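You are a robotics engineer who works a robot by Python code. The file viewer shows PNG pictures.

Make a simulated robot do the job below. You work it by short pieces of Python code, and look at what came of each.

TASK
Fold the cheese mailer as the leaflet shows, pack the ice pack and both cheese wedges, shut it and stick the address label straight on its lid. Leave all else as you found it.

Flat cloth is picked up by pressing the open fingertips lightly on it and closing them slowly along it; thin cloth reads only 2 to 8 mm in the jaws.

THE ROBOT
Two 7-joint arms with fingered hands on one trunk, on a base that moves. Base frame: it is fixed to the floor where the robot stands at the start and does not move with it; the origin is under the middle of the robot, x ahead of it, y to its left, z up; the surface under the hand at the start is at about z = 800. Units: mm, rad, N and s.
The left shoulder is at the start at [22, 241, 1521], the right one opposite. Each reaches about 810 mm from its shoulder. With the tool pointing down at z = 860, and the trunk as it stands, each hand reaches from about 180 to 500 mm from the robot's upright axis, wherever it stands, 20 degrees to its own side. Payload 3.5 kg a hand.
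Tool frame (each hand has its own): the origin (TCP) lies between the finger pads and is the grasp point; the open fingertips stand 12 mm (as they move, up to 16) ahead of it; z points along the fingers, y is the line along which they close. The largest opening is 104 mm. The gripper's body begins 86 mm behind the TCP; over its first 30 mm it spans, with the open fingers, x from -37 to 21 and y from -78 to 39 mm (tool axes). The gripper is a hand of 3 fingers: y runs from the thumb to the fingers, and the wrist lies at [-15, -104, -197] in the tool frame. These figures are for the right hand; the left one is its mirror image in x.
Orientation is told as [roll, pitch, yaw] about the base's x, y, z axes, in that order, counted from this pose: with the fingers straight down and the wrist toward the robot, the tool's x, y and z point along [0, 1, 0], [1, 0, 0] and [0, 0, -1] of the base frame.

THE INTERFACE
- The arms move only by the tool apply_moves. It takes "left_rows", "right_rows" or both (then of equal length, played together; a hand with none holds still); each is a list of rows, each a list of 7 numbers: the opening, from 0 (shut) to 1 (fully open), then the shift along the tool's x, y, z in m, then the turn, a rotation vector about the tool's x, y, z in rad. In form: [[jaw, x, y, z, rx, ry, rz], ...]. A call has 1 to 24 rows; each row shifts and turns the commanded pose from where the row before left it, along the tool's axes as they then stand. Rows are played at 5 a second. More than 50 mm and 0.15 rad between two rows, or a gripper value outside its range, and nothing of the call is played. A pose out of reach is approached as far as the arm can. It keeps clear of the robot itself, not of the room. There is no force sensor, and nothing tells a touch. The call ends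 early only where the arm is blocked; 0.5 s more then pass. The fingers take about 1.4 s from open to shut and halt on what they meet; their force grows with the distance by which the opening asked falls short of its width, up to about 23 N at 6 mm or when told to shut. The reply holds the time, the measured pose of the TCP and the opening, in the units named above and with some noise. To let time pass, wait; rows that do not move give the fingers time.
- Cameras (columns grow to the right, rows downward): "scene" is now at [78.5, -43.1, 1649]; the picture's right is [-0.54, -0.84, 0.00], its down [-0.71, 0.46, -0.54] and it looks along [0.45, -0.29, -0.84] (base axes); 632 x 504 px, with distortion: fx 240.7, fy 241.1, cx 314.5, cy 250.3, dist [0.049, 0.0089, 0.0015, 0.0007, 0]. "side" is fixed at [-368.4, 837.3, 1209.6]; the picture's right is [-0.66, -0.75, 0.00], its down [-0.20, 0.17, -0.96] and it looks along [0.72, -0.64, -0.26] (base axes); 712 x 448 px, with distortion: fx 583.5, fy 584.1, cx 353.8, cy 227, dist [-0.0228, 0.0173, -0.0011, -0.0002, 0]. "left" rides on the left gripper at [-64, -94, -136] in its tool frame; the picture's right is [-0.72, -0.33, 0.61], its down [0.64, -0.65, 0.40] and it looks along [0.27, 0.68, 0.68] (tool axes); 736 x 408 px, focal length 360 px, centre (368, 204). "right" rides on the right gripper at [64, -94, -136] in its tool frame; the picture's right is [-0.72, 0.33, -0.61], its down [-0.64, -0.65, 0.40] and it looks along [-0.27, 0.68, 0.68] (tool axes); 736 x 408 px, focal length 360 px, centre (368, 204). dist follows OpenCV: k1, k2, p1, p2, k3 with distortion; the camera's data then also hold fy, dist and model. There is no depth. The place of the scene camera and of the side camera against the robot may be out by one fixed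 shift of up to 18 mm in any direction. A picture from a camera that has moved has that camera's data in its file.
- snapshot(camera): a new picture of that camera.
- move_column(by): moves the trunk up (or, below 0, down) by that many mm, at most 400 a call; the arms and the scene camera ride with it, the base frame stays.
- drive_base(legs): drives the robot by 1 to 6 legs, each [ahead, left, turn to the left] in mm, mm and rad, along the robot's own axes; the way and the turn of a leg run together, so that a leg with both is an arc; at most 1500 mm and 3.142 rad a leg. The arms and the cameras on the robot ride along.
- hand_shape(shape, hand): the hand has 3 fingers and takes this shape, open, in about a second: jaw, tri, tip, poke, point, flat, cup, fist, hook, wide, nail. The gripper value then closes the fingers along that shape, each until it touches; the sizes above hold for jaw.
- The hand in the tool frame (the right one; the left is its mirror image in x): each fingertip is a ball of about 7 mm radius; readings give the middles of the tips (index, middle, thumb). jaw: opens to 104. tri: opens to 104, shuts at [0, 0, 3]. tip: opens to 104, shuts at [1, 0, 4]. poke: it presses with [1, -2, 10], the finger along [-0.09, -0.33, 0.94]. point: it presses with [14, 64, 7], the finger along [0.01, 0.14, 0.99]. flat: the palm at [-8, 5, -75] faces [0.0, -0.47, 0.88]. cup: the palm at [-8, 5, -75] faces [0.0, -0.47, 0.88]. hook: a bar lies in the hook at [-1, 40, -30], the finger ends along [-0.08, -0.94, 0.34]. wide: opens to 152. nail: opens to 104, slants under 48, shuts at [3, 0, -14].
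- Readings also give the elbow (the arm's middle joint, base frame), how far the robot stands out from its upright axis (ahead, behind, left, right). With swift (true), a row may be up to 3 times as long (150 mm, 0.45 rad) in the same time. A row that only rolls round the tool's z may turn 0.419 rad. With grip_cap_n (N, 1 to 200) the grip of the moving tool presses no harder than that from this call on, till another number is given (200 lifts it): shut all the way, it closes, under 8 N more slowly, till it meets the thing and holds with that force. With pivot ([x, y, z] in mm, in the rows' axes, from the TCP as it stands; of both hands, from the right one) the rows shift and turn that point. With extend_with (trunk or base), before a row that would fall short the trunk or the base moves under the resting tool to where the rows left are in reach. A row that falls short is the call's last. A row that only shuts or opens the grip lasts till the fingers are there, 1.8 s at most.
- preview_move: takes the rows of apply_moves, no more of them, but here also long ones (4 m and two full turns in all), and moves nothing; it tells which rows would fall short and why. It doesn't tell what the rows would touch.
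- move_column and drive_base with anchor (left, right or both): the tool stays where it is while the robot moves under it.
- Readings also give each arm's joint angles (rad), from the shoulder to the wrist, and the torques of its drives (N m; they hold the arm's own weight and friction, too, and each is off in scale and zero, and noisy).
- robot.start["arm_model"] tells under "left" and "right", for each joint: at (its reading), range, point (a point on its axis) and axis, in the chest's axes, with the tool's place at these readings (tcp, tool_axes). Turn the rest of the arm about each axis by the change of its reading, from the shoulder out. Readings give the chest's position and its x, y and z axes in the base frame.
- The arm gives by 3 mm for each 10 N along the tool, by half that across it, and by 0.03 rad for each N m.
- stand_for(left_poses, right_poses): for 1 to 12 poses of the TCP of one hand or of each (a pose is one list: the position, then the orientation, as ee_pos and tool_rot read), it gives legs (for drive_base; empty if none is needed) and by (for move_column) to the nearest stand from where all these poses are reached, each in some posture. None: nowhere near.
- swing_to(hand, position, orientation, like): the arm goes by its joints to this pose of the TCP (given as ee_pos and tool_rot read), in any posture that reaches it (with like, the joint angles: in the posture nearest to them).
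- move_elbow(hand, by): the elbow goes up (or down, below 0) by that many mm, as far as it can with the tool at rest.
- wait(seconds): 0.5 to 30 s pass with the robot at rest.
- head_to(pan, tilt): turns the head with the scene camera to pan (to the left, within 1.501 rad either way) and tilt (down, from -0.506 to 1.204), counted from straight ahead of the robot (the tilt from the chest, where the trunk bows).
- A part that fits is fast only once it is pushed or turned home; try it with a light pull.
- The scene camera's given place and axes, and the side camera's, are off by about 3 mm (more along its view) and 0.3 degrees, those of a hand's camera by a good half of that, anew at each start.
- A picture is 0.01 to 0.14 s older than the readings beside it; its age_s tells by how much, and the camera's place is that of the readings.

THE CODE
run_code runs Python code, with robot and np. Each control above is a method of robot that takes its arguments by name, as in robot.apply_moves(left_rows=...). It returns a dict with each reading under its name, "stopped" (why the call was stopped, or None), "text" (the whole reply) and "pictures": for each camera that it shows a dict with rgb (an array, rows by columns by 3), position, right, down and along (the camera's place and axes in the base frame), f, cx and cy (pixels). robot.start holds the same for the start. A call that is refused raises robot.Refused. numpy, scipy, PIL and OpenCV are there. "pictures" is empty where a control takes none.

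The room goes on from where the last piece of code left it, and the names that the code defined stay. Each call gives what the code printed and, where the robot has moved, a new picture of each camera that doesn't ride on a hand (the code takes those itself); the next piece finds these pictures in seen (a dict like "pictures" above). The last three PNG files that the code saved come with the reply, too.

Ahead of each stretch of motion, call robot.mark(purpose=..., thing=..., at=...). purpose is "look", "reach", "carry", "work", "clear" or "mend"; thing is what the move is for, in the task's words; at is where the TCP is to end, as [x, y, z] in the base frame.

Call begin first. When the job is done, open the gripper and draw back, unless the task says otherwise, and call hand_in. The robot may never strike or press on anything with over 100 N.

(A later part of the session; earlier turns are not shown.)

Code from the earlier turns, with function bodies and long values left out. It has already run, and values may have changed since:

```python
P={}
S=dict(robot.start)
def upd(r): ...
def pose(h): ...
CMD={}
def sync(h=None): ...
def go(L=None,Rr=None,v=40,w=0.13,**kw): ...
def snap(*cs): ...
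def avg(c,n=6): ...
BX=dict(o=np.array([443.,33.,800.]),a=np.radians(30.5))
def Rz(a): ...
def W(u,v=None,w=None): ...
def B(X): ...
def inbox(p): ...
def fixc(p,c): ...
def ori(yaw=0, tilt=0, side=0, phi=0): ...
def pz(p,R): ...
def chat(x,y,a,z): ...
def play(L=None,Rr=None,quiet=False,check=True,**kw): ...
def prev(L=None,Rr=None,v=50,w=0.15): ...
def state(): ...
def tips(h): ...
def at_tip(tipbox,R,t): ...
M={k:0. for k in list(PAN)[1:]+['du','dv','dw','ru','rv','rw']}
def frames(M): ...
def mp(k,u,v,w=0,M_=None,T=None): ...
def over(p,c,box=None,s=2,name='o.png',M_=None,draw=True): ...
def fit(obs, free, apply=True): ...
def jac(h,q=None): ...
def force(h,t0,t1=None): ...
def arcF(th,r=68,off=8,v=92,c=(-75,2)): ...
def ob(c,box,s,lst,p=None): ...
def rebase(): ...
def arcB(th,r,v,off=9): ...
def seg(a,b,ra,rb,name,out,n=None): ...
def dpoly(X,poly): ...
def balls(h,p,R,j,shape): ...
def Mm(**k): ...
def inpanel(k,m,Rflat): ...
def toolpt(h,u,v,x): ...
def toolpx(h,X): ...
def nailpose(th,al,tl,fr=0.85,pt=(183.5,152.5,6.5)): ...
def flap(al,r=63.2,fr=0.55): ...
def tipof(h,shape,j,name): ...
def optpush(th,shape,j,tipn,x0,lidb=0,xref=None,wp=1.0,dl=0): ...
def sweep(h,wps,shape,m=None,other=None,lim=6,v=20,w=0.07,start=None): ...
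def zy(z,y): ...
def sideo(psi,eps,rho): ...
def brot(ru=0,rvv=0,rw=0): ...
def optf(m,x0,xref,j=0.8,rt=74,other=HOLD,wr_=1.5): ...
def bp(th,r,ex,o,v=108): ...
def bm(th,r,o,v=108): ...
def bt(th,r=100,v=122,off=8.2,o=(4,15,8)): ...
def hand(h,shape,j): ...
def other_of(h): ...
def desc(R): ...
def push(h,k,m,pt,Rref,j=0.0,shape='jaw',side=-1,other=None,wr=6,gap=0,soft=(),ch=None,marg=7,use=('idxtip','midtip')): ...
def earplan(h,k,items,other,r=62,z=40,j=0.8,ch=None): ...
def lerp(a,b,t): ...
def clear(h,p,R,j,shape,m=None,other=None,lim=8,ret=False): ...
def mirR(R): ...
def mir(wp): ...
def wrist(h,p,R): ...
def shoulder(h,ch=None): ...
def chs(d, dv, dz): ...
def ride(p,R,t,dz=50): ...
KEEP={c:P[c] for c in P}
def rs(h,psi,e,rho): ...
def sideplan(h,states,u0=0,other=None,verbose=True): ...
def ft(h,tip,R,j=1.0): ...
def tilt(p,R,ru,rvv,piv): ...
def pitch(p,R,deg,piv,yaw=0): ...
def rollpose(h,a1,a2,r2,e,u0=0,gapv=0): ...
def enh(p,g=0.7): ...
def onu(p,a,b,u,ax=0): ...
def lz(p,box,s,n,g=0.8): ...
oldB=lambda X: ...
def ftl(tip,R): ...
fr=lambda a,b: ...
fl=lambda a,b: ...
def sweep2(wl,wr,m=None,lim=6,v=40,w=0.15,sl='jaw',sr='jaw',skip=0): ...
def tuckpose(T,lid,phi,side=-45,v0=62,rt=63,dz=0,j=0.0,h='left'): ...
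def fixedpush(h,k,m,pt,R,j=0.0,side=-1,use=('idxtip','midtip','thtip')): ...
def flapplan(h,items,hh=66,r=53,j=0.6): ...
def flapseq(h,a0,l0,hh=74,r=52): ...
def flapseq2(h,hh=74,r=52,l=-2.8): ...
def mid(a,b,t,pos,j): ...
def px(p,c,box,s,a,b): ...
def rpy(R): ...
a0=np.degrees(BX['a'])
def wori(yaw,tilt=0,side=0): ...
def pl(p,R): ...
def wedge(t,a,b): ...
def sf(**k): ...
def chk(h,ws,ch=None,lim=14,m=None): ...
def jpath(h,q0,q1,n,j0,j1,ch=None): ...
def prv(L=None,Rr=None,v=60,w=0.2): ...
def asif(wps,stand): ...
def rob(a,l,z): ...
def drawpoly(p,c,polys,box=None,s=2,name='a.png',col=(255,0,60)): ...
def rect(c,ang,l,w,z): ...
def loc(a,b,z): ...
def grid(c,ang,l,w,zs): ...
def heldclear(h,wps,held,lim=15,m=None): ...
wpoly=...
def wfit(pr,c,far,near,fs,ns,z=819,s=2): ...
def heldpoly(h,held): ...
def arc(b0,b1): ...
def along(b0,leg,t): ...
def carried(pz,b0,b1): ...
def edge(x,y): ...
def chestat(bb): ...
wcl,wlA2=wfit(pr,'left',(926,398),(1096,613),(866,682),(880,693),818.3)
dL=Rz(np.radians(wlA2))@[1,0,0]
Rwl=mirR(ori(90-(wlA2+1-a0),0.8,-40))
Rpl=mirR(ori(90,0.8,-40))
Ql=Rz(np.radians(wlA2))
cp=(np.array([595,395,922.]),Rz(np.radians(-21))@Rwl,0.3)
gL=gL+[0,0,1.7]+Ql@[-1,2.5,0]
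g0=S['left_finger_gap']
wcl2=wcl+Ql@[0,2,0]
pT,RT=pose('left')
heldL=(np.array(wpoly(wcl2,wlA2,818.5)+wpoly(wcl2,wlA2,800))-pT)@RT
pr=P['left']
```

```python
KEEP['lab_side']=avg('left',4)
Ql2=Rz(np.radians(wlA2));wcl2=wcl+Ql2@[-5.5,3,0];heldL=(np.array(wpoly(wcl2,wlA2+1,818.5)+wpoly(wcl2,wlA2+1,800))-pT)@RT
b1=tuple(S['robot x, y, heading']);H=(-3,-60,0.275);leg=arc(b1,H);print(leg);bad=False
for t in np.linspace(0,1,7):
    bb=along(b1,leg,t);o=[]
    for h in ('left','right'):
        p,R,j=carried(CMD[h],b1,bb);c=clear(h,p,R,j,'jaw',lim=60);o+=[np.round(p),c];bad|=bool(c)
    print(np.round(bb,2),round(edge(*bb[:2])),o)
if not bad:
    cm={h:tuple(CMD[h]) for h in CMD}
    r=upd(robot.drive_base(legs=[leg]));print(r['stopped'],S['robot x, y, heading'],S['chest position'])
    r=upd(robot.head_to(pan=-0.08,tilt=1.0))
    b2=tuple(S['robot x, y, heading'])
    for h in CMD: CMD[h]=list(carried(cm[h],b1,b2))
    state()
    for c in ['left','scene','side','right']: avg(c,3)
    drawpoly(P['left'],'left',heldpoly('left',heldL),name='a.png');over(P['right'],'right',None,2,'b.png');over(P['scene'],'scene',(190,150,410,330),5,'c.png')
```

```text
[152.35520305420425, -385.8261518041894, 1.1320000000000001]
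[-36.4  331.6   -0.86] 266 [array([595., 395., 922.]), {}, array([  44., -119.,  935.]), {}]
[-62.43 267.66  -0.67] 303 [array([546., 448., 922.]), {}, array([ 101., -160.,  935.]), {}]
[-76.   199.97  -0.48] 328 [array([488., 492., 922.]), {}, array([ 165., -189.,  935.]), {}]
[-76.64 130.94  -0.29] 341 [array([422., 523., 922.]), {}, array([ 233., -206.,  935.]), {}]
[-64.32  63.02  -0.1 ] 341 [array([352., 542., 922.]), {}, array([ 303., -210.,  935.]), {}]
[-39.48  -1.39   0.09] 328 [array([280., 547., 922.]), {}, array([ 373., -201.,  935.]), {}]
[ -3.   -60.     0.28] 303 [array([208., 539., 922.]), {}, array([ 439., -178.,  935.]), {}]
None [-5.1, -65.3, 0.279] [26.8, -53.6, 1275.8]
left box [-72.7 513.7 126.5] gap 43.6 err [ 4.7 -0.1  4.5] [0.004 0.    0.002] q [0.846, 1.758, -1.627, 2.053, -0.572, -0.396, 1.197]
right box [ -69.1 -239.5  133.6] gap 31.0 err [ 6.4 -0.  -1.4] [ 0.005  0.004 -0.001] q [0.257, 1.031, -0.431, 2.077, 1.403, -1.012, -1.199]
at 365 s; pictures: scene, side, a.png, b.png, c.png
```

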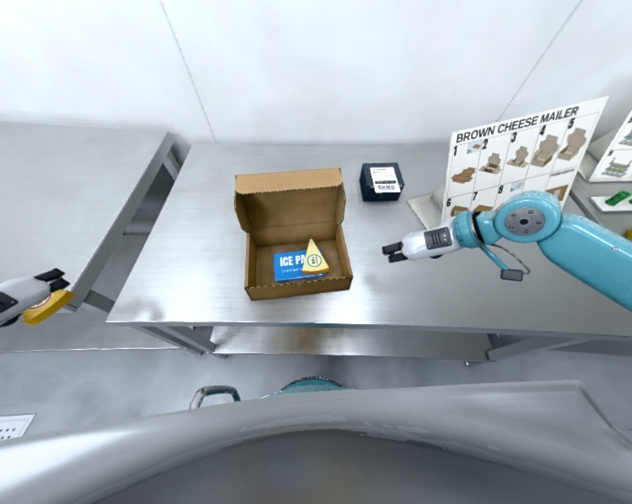

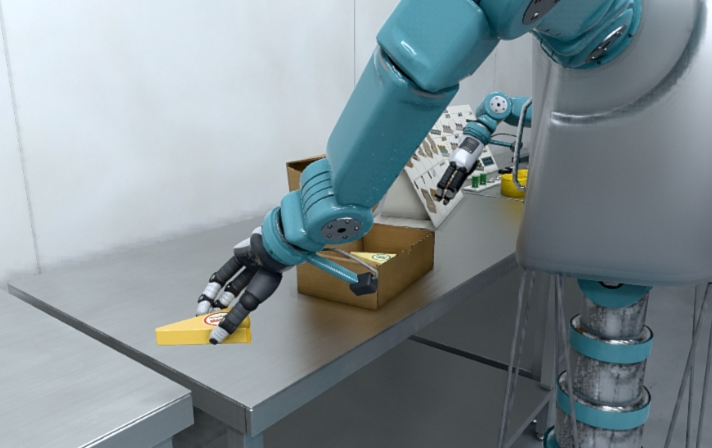

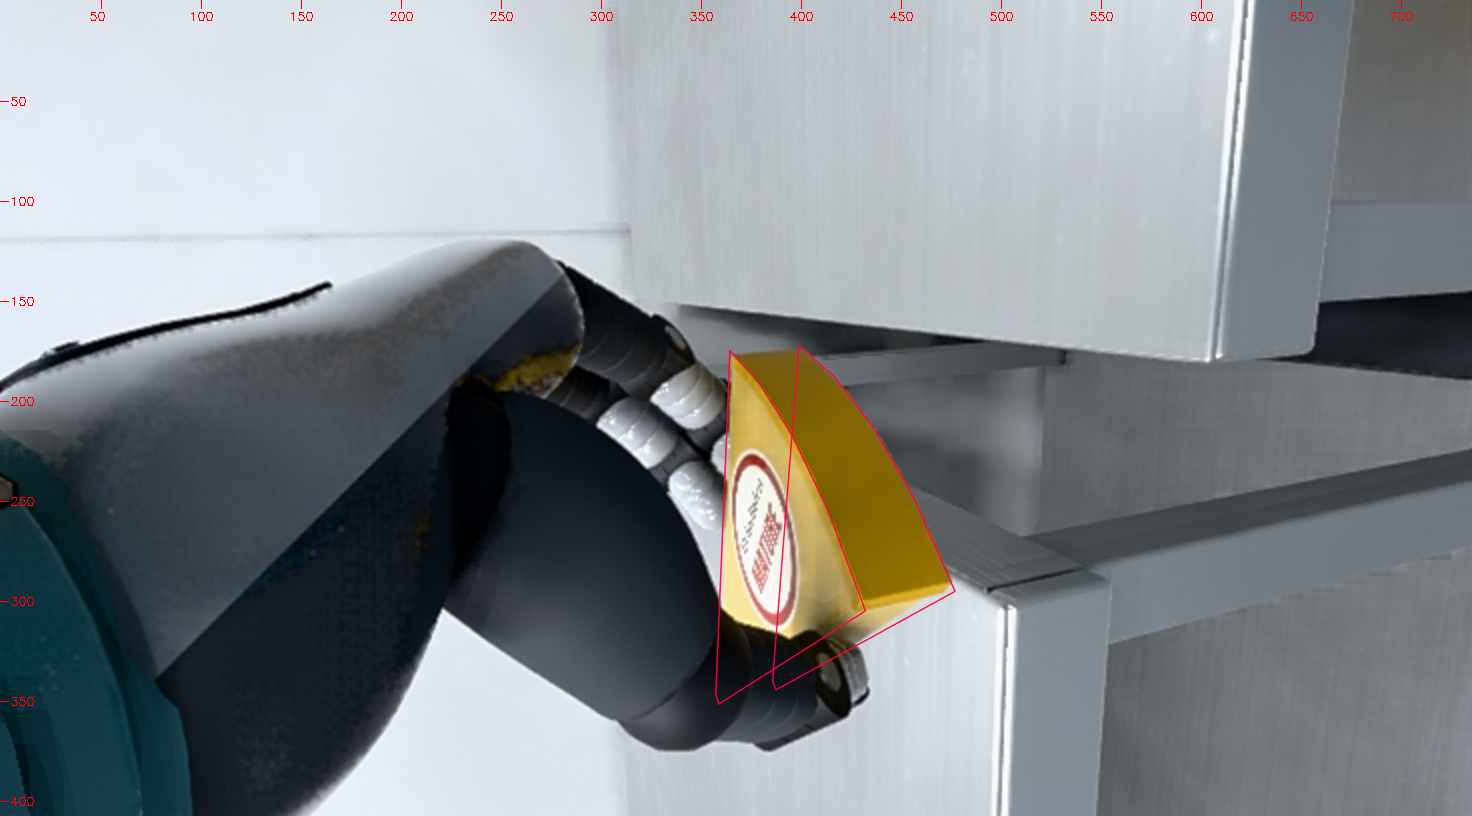

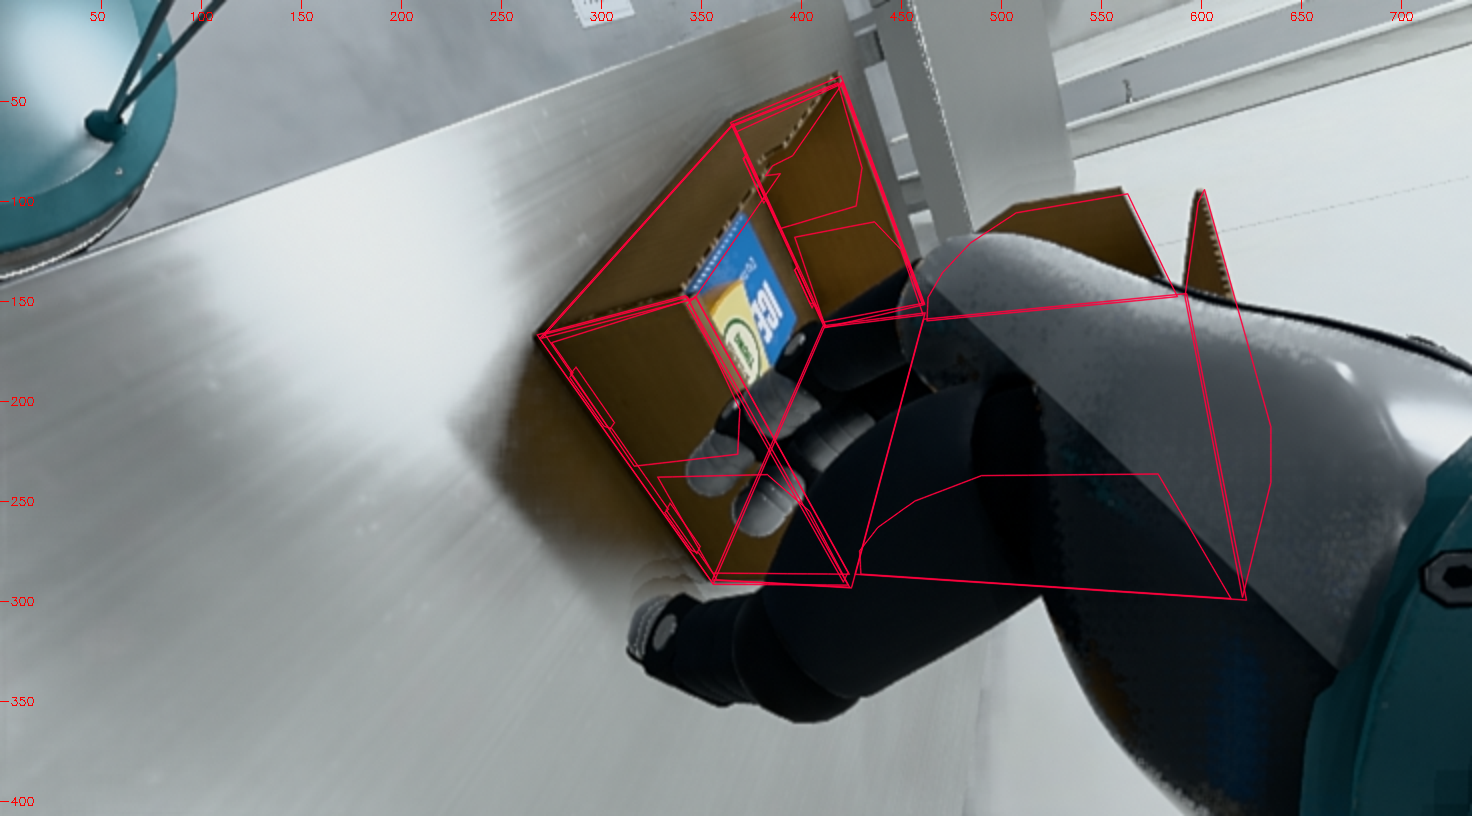

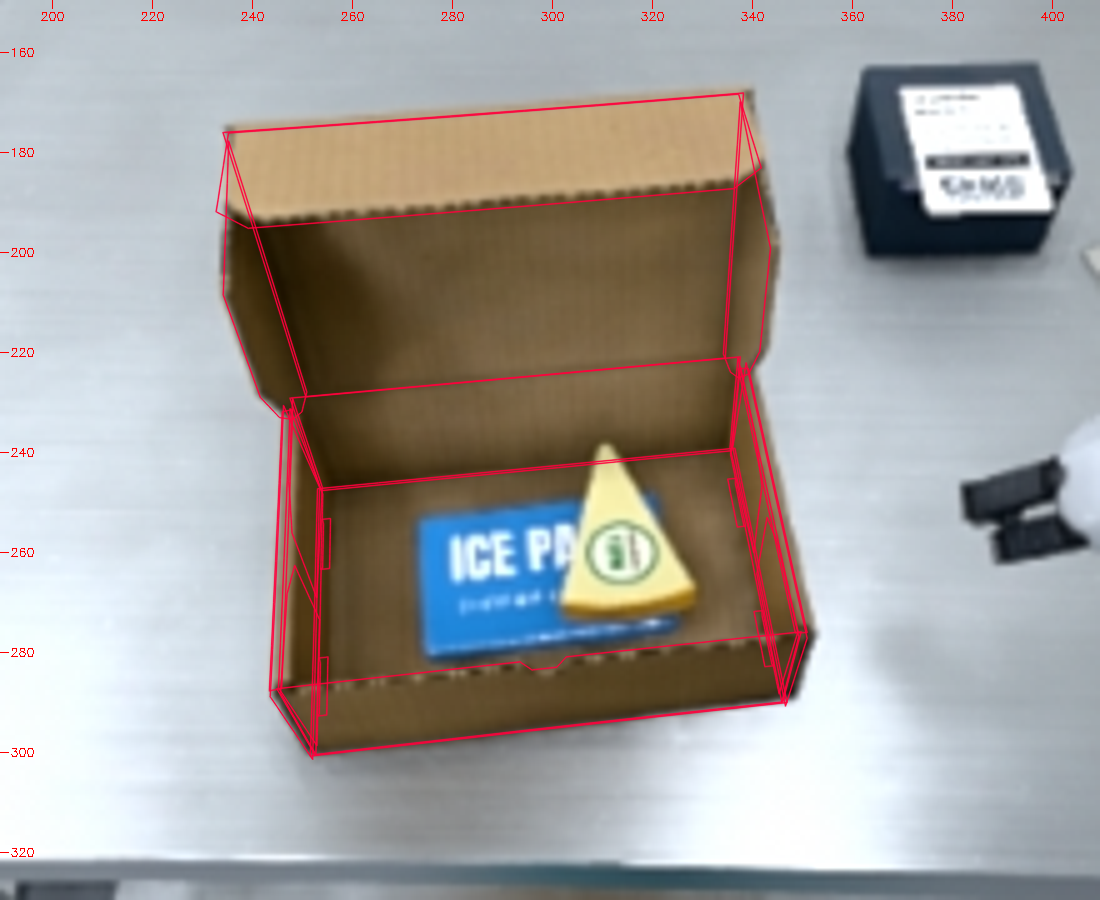

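```python
sync();jg=0.3
e=(W(-36,80,132),Rpl,jg);c0=CMD['left']
back=[mid(c0,e,0.35,(-55,370,135),jg),mid(c0,e,0.8,(-42,200,138),jg),e,(W(-22,45,104),Rpl,jg),(W(-2,43,64),Rpl,jg)]
fin=[(W(6,43,30),Rpl,jg)]
X=B(fin[0][0]+heldL@Rpl.T);print(np.round(X,1));print(heldclear('left',back+fin,heldL),sweep('left',back+[(fin[0][0],Rpl,0.62)],'jaw',other=other_of('right'),lim=14))
prv(back+fin)
go(L=back,v=42,w=0.14)
for c in ['left','scene']: avg(c,2)
drawpoly(P['left'],'left',heldpoly('left',heldL)+[rect(W(4,0,0),a0+90,141,90,814),wpoly(W(4,-43,0),a0,833)],name='b.png');over(P['scene'],'scene',(190,150,410,330),5,'c.png')
```

```text
[[ 73.3  45.4  33.1]
 [ 73.3  42.4  33.1]
 [-28.4   6.6  33.4]
 [-33.1  25.1  33.3]
 [-34.7  44.   33.2]
 [-33.1  63.   33.1]
 [-28.3  81.4  33. ]
 [ 73.3  45.3  14.6]
 [ 73.2  42.3  14.6]
 [-28.4   6.5  14.9]
 [-33.2  24.9  14.8]
 [-34.8  43.9  14.7]
 [-33.1  62.9  14.6]
 [-28.3  81.3  14.5]]
{'DL': (9, [-38.0, 120.0, 134.0]), 'B': (11, [6.0, 43.0, 30.0]), 'base': (11, [6.0, 43.0, 30.0])} {'wrist-other': (-88, 0), 'palm-other': (-34, 0), 'cam-other': (-30, 0), 'th-other': (-27, 0), 'mid-other': (-6, 0), 'midtip-other': (-5, 0), 'idx-other': (-4, 0), 'idxtip-other': (-3, 0), 'thtip-other': (4, 0), 'palm-F': (11, 31), 'th-F': (12, 31), 'idxtip-base': (13, 31), 'th-L1': (13, 31), 'th-L2': (13, 31)}
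12 every row is in reach
left box [-3.7 43.  63.4] gap 43.7 err [-1.7  0.  -0.6] [-0.002  0.     0.001] q [0.927, 0.661, -1.574, 1.883, 0.169, -0.593, -0.021]
right box [ -69.1 -239.6  133.6] gap 31.0 err [-0.  -0.1  0. ] [0. 0. 0.] q [0.257, 1.031, -0.431, 2.077, 1.405, -1.012, -1.199]
at 369 s; pictures: scene, side, b.png, c.png
```

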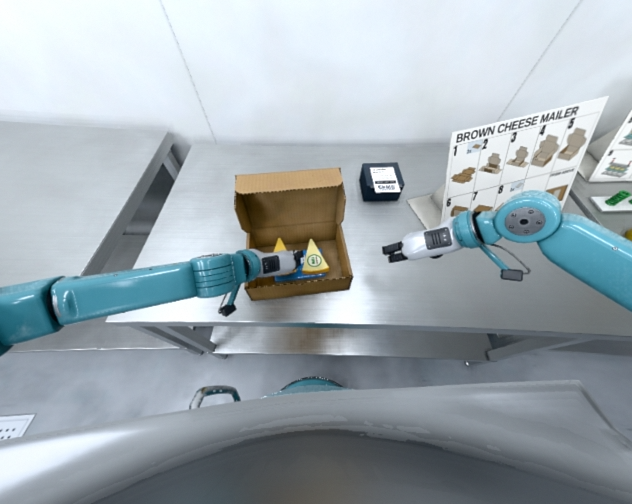

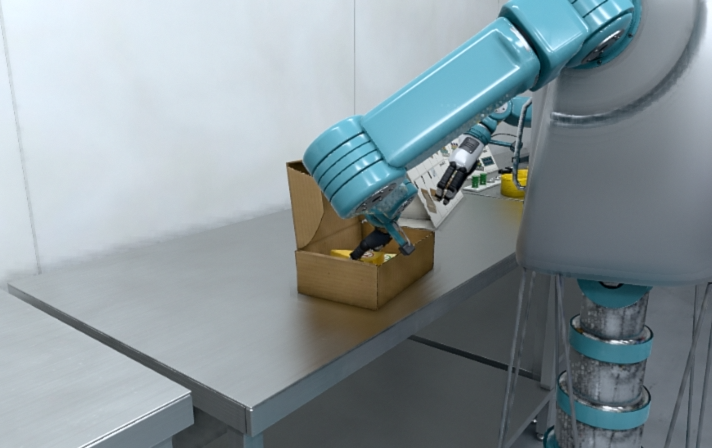

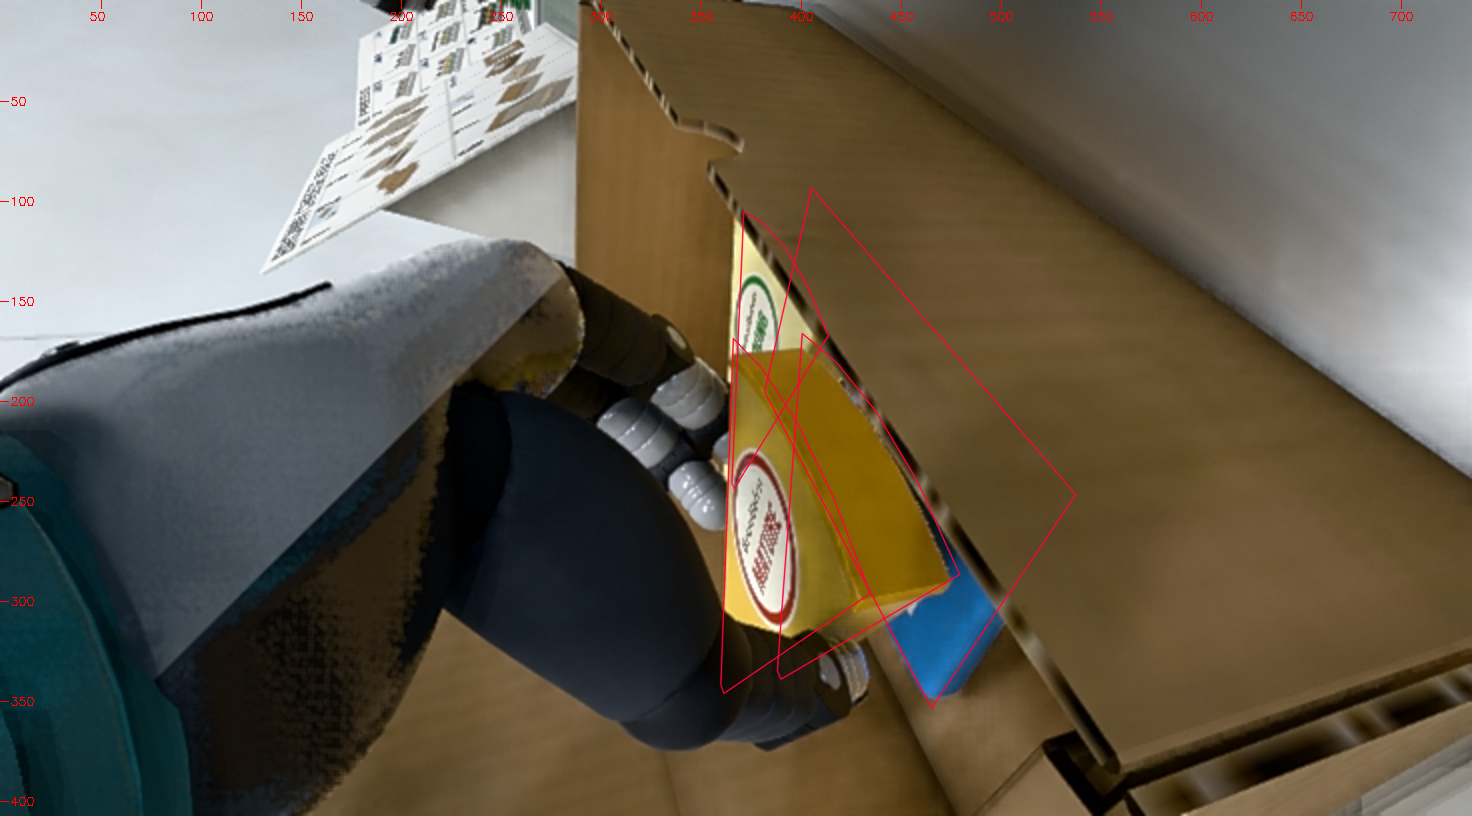

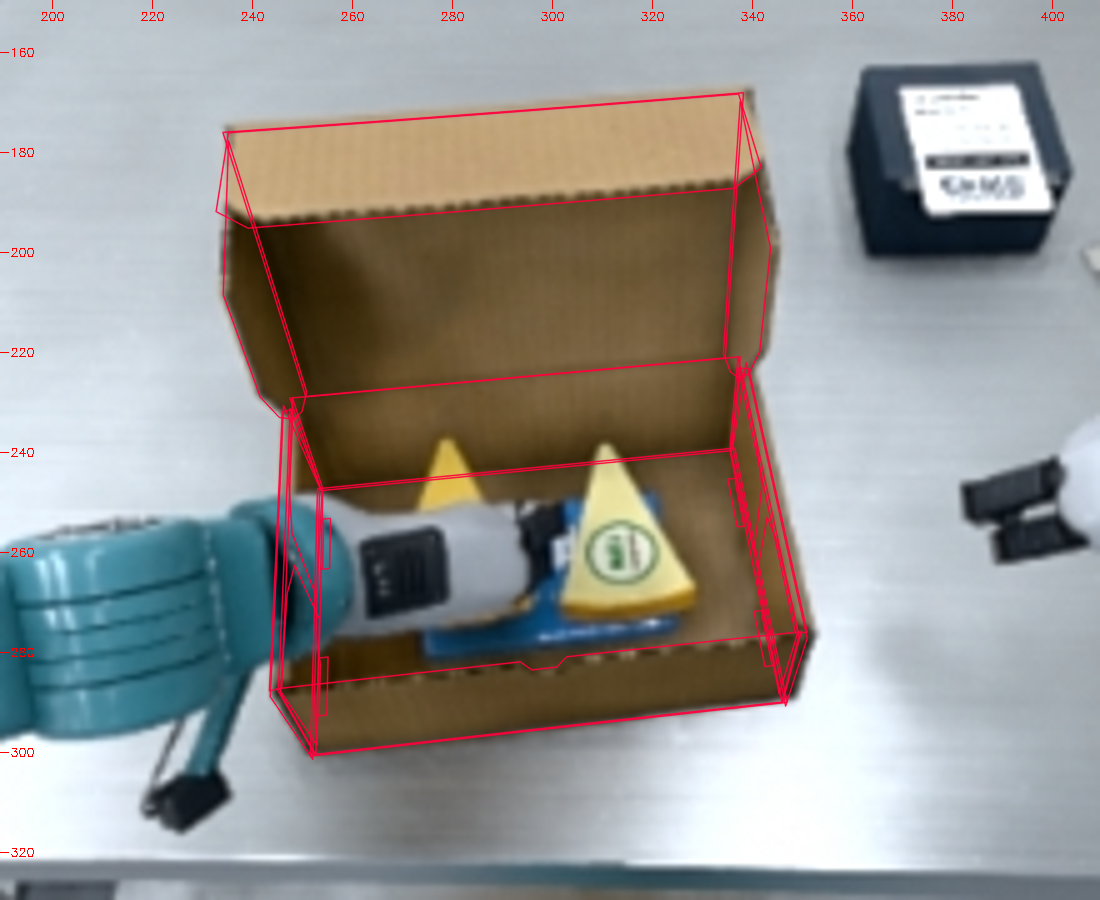

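```python
def lidm(th,Bv,T=None): 
    return Mm(B=Bv,lid=180-th-Bv,**({'T':T} if T else {}))
def lidpose(th,Bv,lean,s=142,vi=-2,j=0.8,gap=0,yaw=92):
    m=lidm(th,Bv);R=mirR(ori(yaw,0.8,-lean));c=mp('lid',164.5+s,vi,-(8+gap),m)
    return (W(c)-R@[-6,52*j+7,3.8],R,j),m
print(mp('lid',328,0,0),mp('T',406,0,0),180-M['B']-M['lid'])
th0=180-M['B']-M['lid']
for yaw in (87,90,93):
    (p,R,j),m=lidpose(80,85,0,yaw=yaw);nm,D=clear('left',p,R,j,'jaw',m,ret=True);print(yaw,{n:round(D['lid'][nm==n].min(),1) for n in ('idxtip','midtip','thtip','idx','th')})
st,m=lidpose(th0,84.5,-4,gap=7,yaw=90)
Rv=lambda lean:mirR(ori(90,0.8,-lean))
up=[(W(0,44,62),Rv(39),0.58),(W(-18,45,110),Rv(30),0.62),(W(-14,46,195),Rv(14),0.7),(W(2,46,272),Rv(4),0.8),(W(50,47,292),Rv(0),0.8),(W(115,47,280),st[1],0.8),(st[0]+Rz(BX['a'])@[5,0,26],st[1],0.8),st]
arcp=[lidpose(*a,yaw=90) for a in [(88,85,-3),(76,86,0),(64,87,3),(52,88,6),(43,88.5,8),(36,89,9)]]
print(sweep('left',up,'jaw',lim=12,start=(W(7,44,30),Rpl,0.58)))
chk('left',up+[a[0] for a in arcp],lim=-100)
for (p,R,j),m in arcp: print(np.round(B(p)),clear('left',p,R,j,'jaw',m,lim=6),np.round(mp('T',406,0,0,m)))
prv(up+[a[0] for a in arcp]+[lidpose(20,89.5,10,yaw=90)[0],lidpose(0,90,10,yaw=90)[0]])
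```

```text
[112.17901007   0.         245.34375263] [ 35.79258056   0.         261.12707887] 97.18991336855613
87 {'idxtip': np.float64(0.1), 'midtip': np.float64(16.8), 'thtip': np.float64(0.9), 'idx': np.float64(1.7), 'th': np.float64(1.3)}
90 {'idxtip': np.float64(0.1), 'midtip': np.float64(16.8), 'thtip': np.float64(5.9), 'idx': np.float64(1.5), 'th': np.float64(6.8)}
93 {'idxtip': np.float64(0.1), 'midtip': np.float64(16.8), 'thtip': np.float64(10.9), 'idx': np.float64(1.3), 'th': np.float64(12.3)}
{'idx-lid': (5, 24), 'idx-T': (5, 24), 'idxtip-lid': (7, 24), 'midtip-T': (9, 14), 'idxtip-T': (9, 22), 'th-lid': (9, 24), 'th-T': (9, 24)}
left 0 [ 0. 44. 62.] [ 0.95  0.66 -1.59  1.86  0.21 -0.58 -0.03] 0 0.0 {}
left 2 [-18.  45. 110.] [ 1.16  0.7  -1.65  2.    0.56 -0.66 -0.06] 0 0.0 {}
left 5 [-14.  46. 195.] [ 1.51  0.69 -1.69  1.95  1.35 -0.72 -0.31] 0 0.0 {}
left 7 [  2.  46. 272.] [ 1.65  0.64 -1.59  1.77  1.81 -0.93 -0.51] 0 0.0 {}
left 9 [ 50.  47. 292.] [ 1.66  0.53 -1.53  1.45  1.98 -1.08 -0.7 ] 0 0.0 {}
left 11 [115.  47. 280.] [ 1.62  0.28 -1.49  0.88  2.09 -1.28 -1.  ] 0 0.0 {}
left 12 [136.  47. 251.] [ 1.57  0.16 -1.49  0.61  2.1  -1.32 -1.15] 0 0.0 {}
left 13 [131.  47. 225.] [ 1.53  0.18 -1.5   0.65  2.09 -1.27 -1.16] 0 0.0 {}
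left 14 [100.  47. 228.] [ 1.53  0.34 -1.53  1.02  2.04 -1.15 -0.98] 0 0.0 {}
left 15 [ 69.  47. 226.] [ 1.54  0.47 -1.57  1.32  1.96 -1.01 -0.84] 0 0.0 {}
left 16 [ 39.  47. 218.] [ 1.55  0.56 -1.62  1.55  1.86 -0.89 -0.71] 0 0.0 {}
left 17 [ 11.  47. 204.] [ 1.56  0.62 -1.68  1.73  1.72 -0.78 -0.57] 0 0.0 {}
left 18 [ -7.  47. 190.] [ 1.55  0.65 -1.73  1.83  1.59 -0.72 -0.47] 0 0.0 {}
left 19 [-19.  47. 177.] [ 1.54  0.67 -1.77  1.88  1.49 -0.68 -0.39] 0 0.0 {}
[100.  47. 228.] {'idxtip-lid': 0, 'idx-lid': 0, 'idx-T': 1, 'th-lid': 5, 'th-T': 6} [  7.   0. 250.]
[ 69.  47. 226.] {'idxtip-lid': 0, 'idx-lid': 2, 'idx-T': 4, 'thtip-lid': 6} [-27.   0. 229.]
[ 39.  47. 218.] {'idxtip-lid': 0, 'idx-lid': 3, 'thtip-lid': 5} [-56.   0. 202.]
[ 11.  47. 204.] {'idxtip-lid': 0, 'idx-lid': 4, 'thtip-lid': 5} [-79.   0. 169.]
[ -7.  47. 190.] {'idxtip-lid': 0, 'thtip-lid': 4, 'idx-lid': 5} [-91.   0. 142.]
[-19.  47. 177.] {'idxtip-lid': 0, 'thtip-lid': 4, 'idx-lid': 6} [-98.   0. 120.]
19 every row is in reach
at 369 s; pictures: scene, side
```

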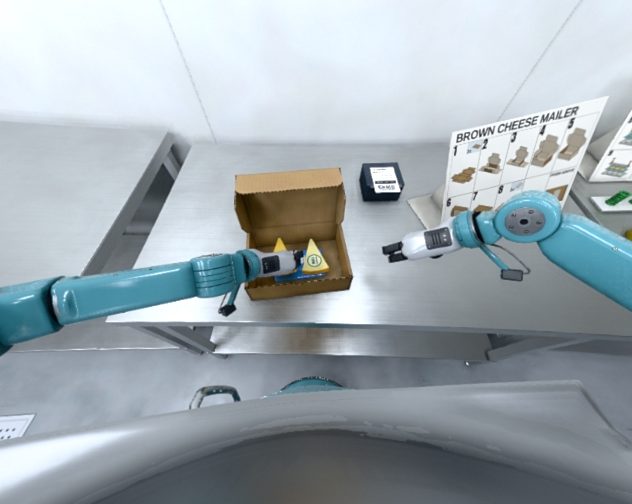

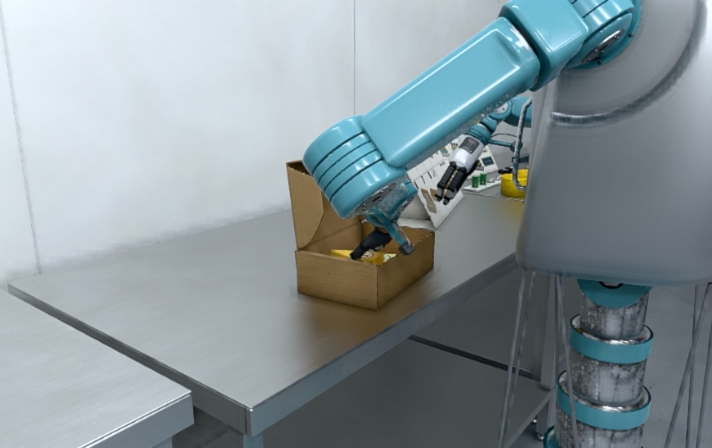

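```python
go(L=[(W(5,44,42),Rpl,jg,1),(W(6.5,44,29.6),Rpl,jg,2)])
robot.mark(purpose='clear',thing='left cheese wedge',at=list(map(float,W(-14,50,195))))
go(L=[(W(6.5,44,29.6),Rpl,0.57,1)],quiet=True,grip_cap_n=200);print(S['left_finger_gap'],np.round(tips('left'),1))
if S['left_finger_gap']>55:
    up1=[(W(0,44,62),Rv(39),0.57),(W(-18,46,110),Rv(30),0.62),(W(-18,52,195),Rv(14),0.72)]
    go(L=up1,v=42,w=0.14)
    for c in ['left','scene','right']: avg(c,3)
    over(P['left'],'left',None,2,'a.png');over(P['right'],'right',None,2,'b.png');over(P['scene'],'scene',(190,150,410,330),5,'c.png')
```

```text
left box [ 5.5 44.5 31.8] gap 43.7 err [-1.   0.5  2.2] [-0.001 -0.002 -0.001] q [0.857, 0.611, -1.562, 1.726, 0.108, -0.483, -0.017]
right box [ -69.5 -239.4  133.8] gap 31.0 err [-0.5  0.2  0.2] [-0.001 -0.004 -0.001] q [0.251, 1.021, -0.44, 2.059, 1.398, -1.005, -1.215]
58.1 [[ 3.9  4.7 25.2]
 [15.5  7.3 36.1]
 [ 6.6 81.3 28.1]]
left box [-18.5  52.6 196.1] gap 72.6 err [-0.5  0.6  1.1] [ 0.003  0.003 -0.003] q [1.485, 0.717, -1.684, 1.97, 1.328, -0.724, -0.319]
right box [ -69.2 -239.5  133.6] gap 31.0 err [-0.1  0.   0. ] [-0.002 -0.002 -0.002] q [0.251, 1.021, -0.44, 2.061, 1.398, -1.005, -1.213]
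at 373 s; pictures: scene, side, a.png, b.png, c.png
```

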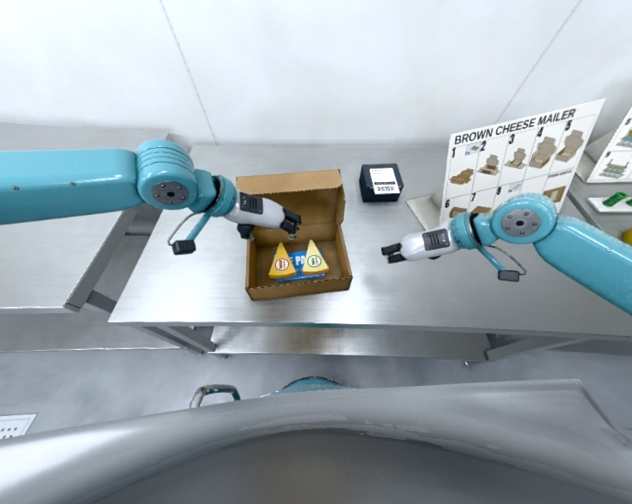

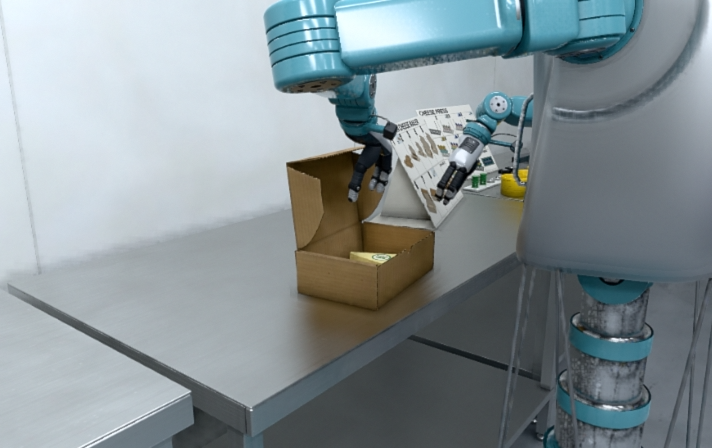

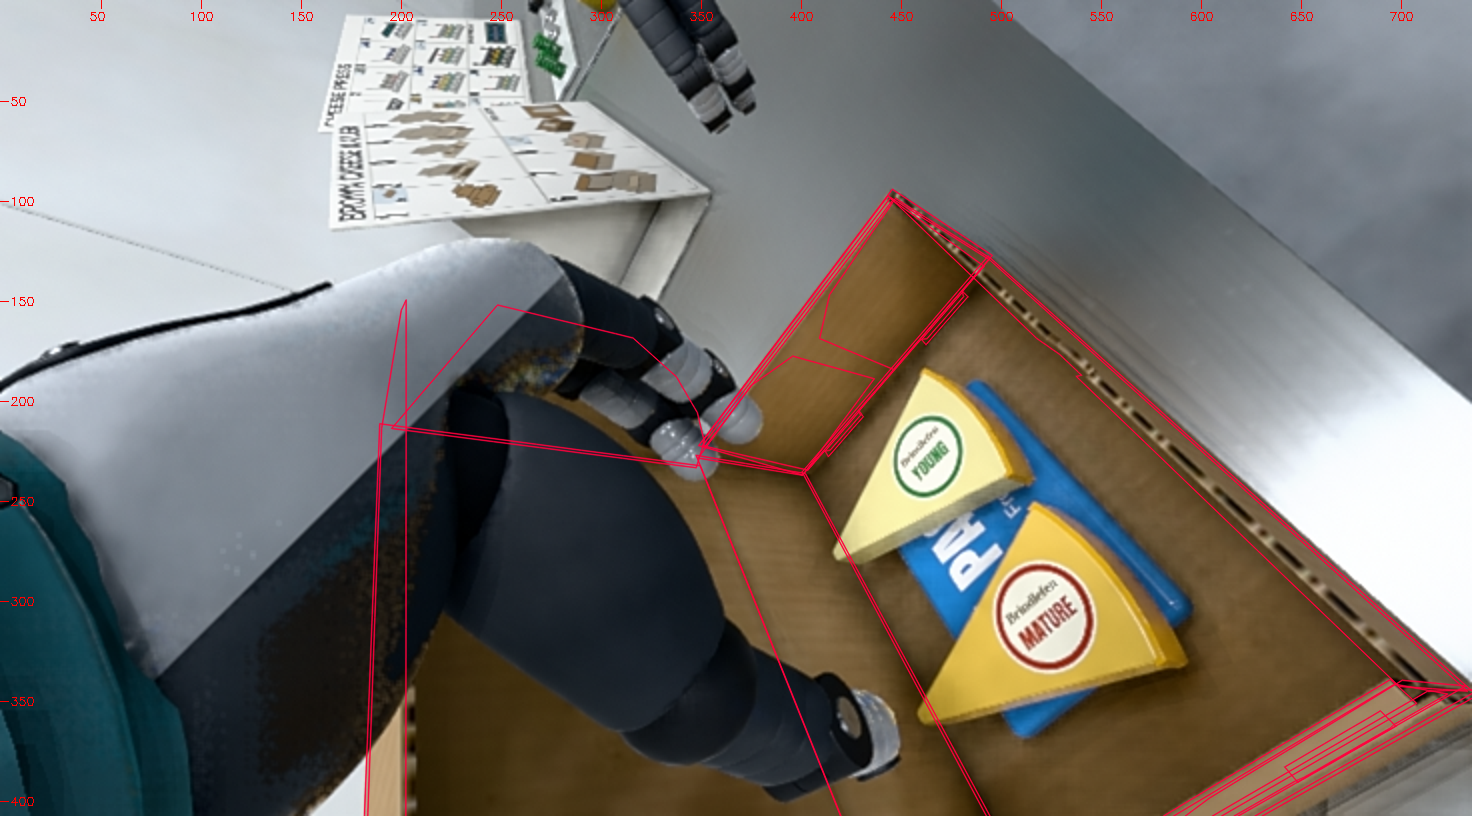

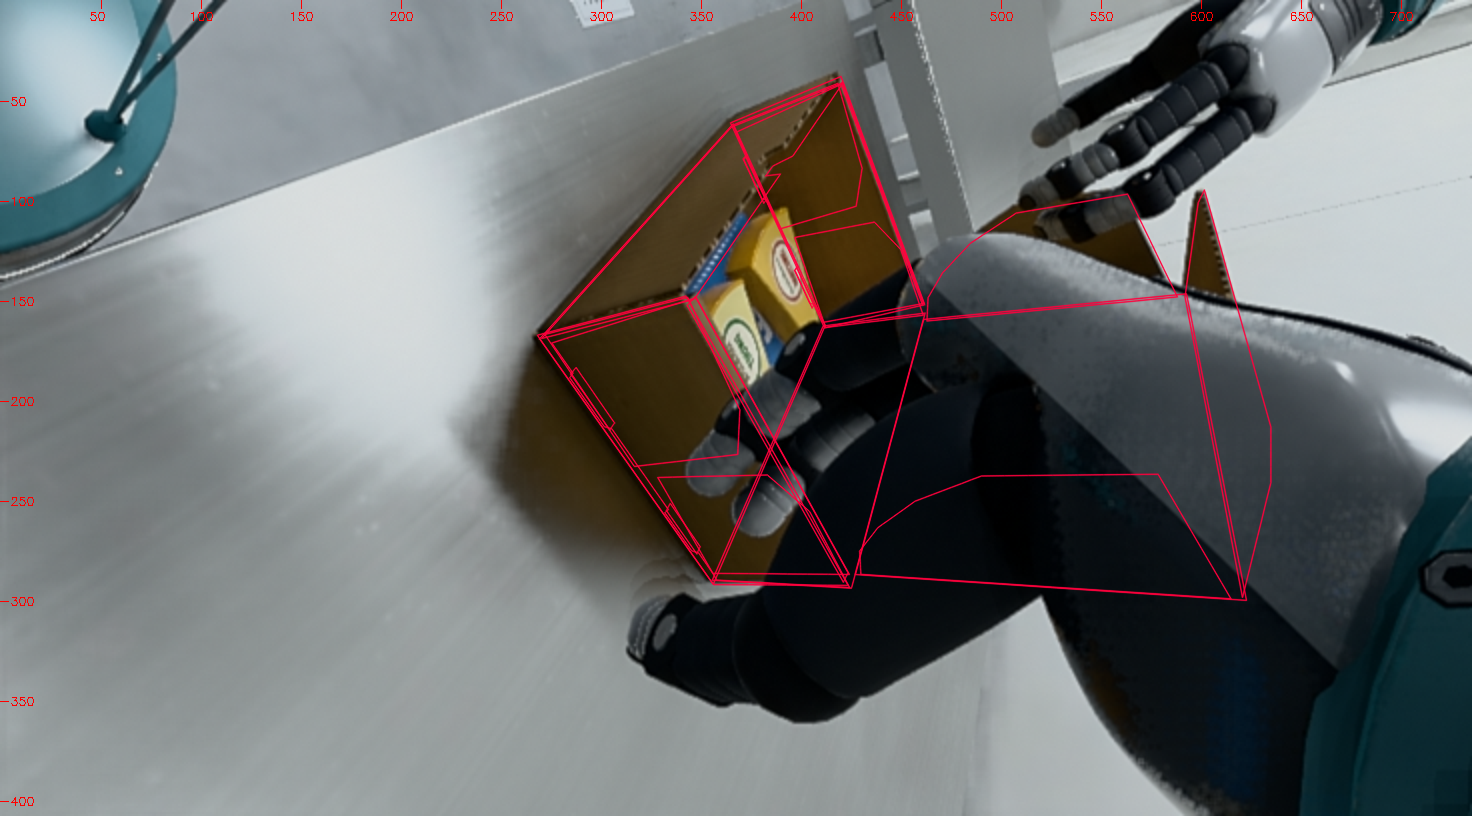

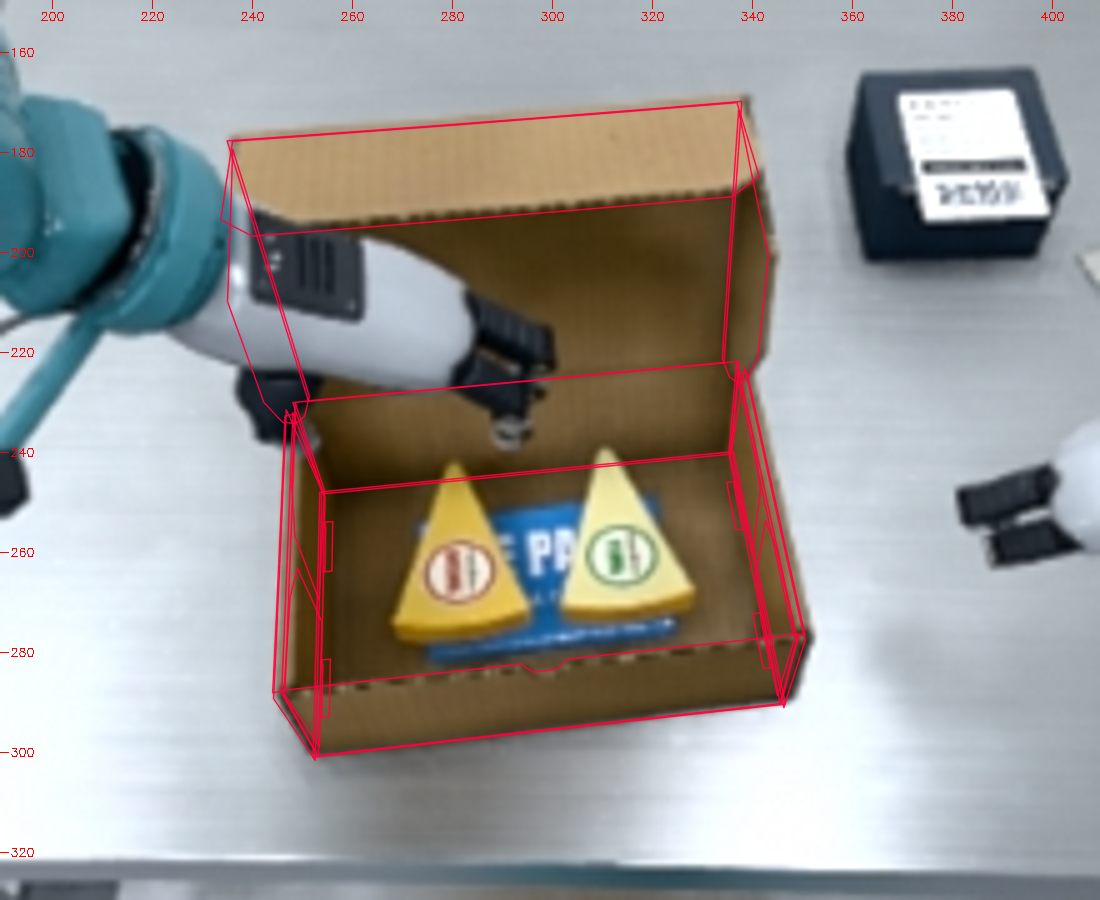

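```python
LP=lambda th,Bv,lean,**k:lidpose(th,Bv,lean,yaw=89,vi=8,**k)
st,m=LP(th0,84.5,-1,gap=8)
up2=[(W(0,56,272),Rv(4),0.8),(W(50,57,294),Rv(0),0.8),(W(112,57,282),st[1],0.8),(st[0]+Rz(BX['a'])@[5,0,26],st[1],0.8),st]
print(sweep('left',up2,'jaw',lim=10))
arc1=[LP(*a) for a in [(90,84.5,-1),(80,85.5,0),(70,86.5,2),(60,87.5,4)]]
robot.mark(purpose='reach',thing='lid of the mailer',at=list(map(float,st[0])))
if go(L=up2,v=42,quiet=True):
    robot.mark(purpose='work',thing='shut the lid',at=list(map(float,LP(0,90,10)[0][0])))
    go(L=[a[0] for a in arc1],v=22)
    for c in ['left','scene','right','side']: avg(c,2)
    m=arc1[-1][1]
    over(P['left'],'left',None,2,'a.png',M_=m);over(P['right'],'right',None,2,'b.png',M_=m);over(P['side'],'side',(260,130,460,320),5,'c.png',M_=m)
```

```text
{'idx-lid': (4, 14), 'idx-T': (4, 14), 'th-lid': (7, 14), 'th-T': (7, 14), 'idxtip-lid': (8, 14), 'th-DL': (8, 14), 'midtip-T': (10, 4)}
left box [ 27.4  57.7 213.7] gap 81.0 err [-0.9  0.9 -0.2] [-0.002 -0.001  0.001] q [1.503, 0.623, -1.593, 1.639, 1.768, -0.874, -0.649]
right box [ -69.  -239.6  133.5] gap 31.0 err [ 0.1 -0.  -0.1] [-0.002 -0.002 -0.002] q [0.253, 1.023, -0.438, 2.065, 1.4, -1.007, -1.211]
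at 377 s; pictures: scene, side, a.png, b.png, c.png
```

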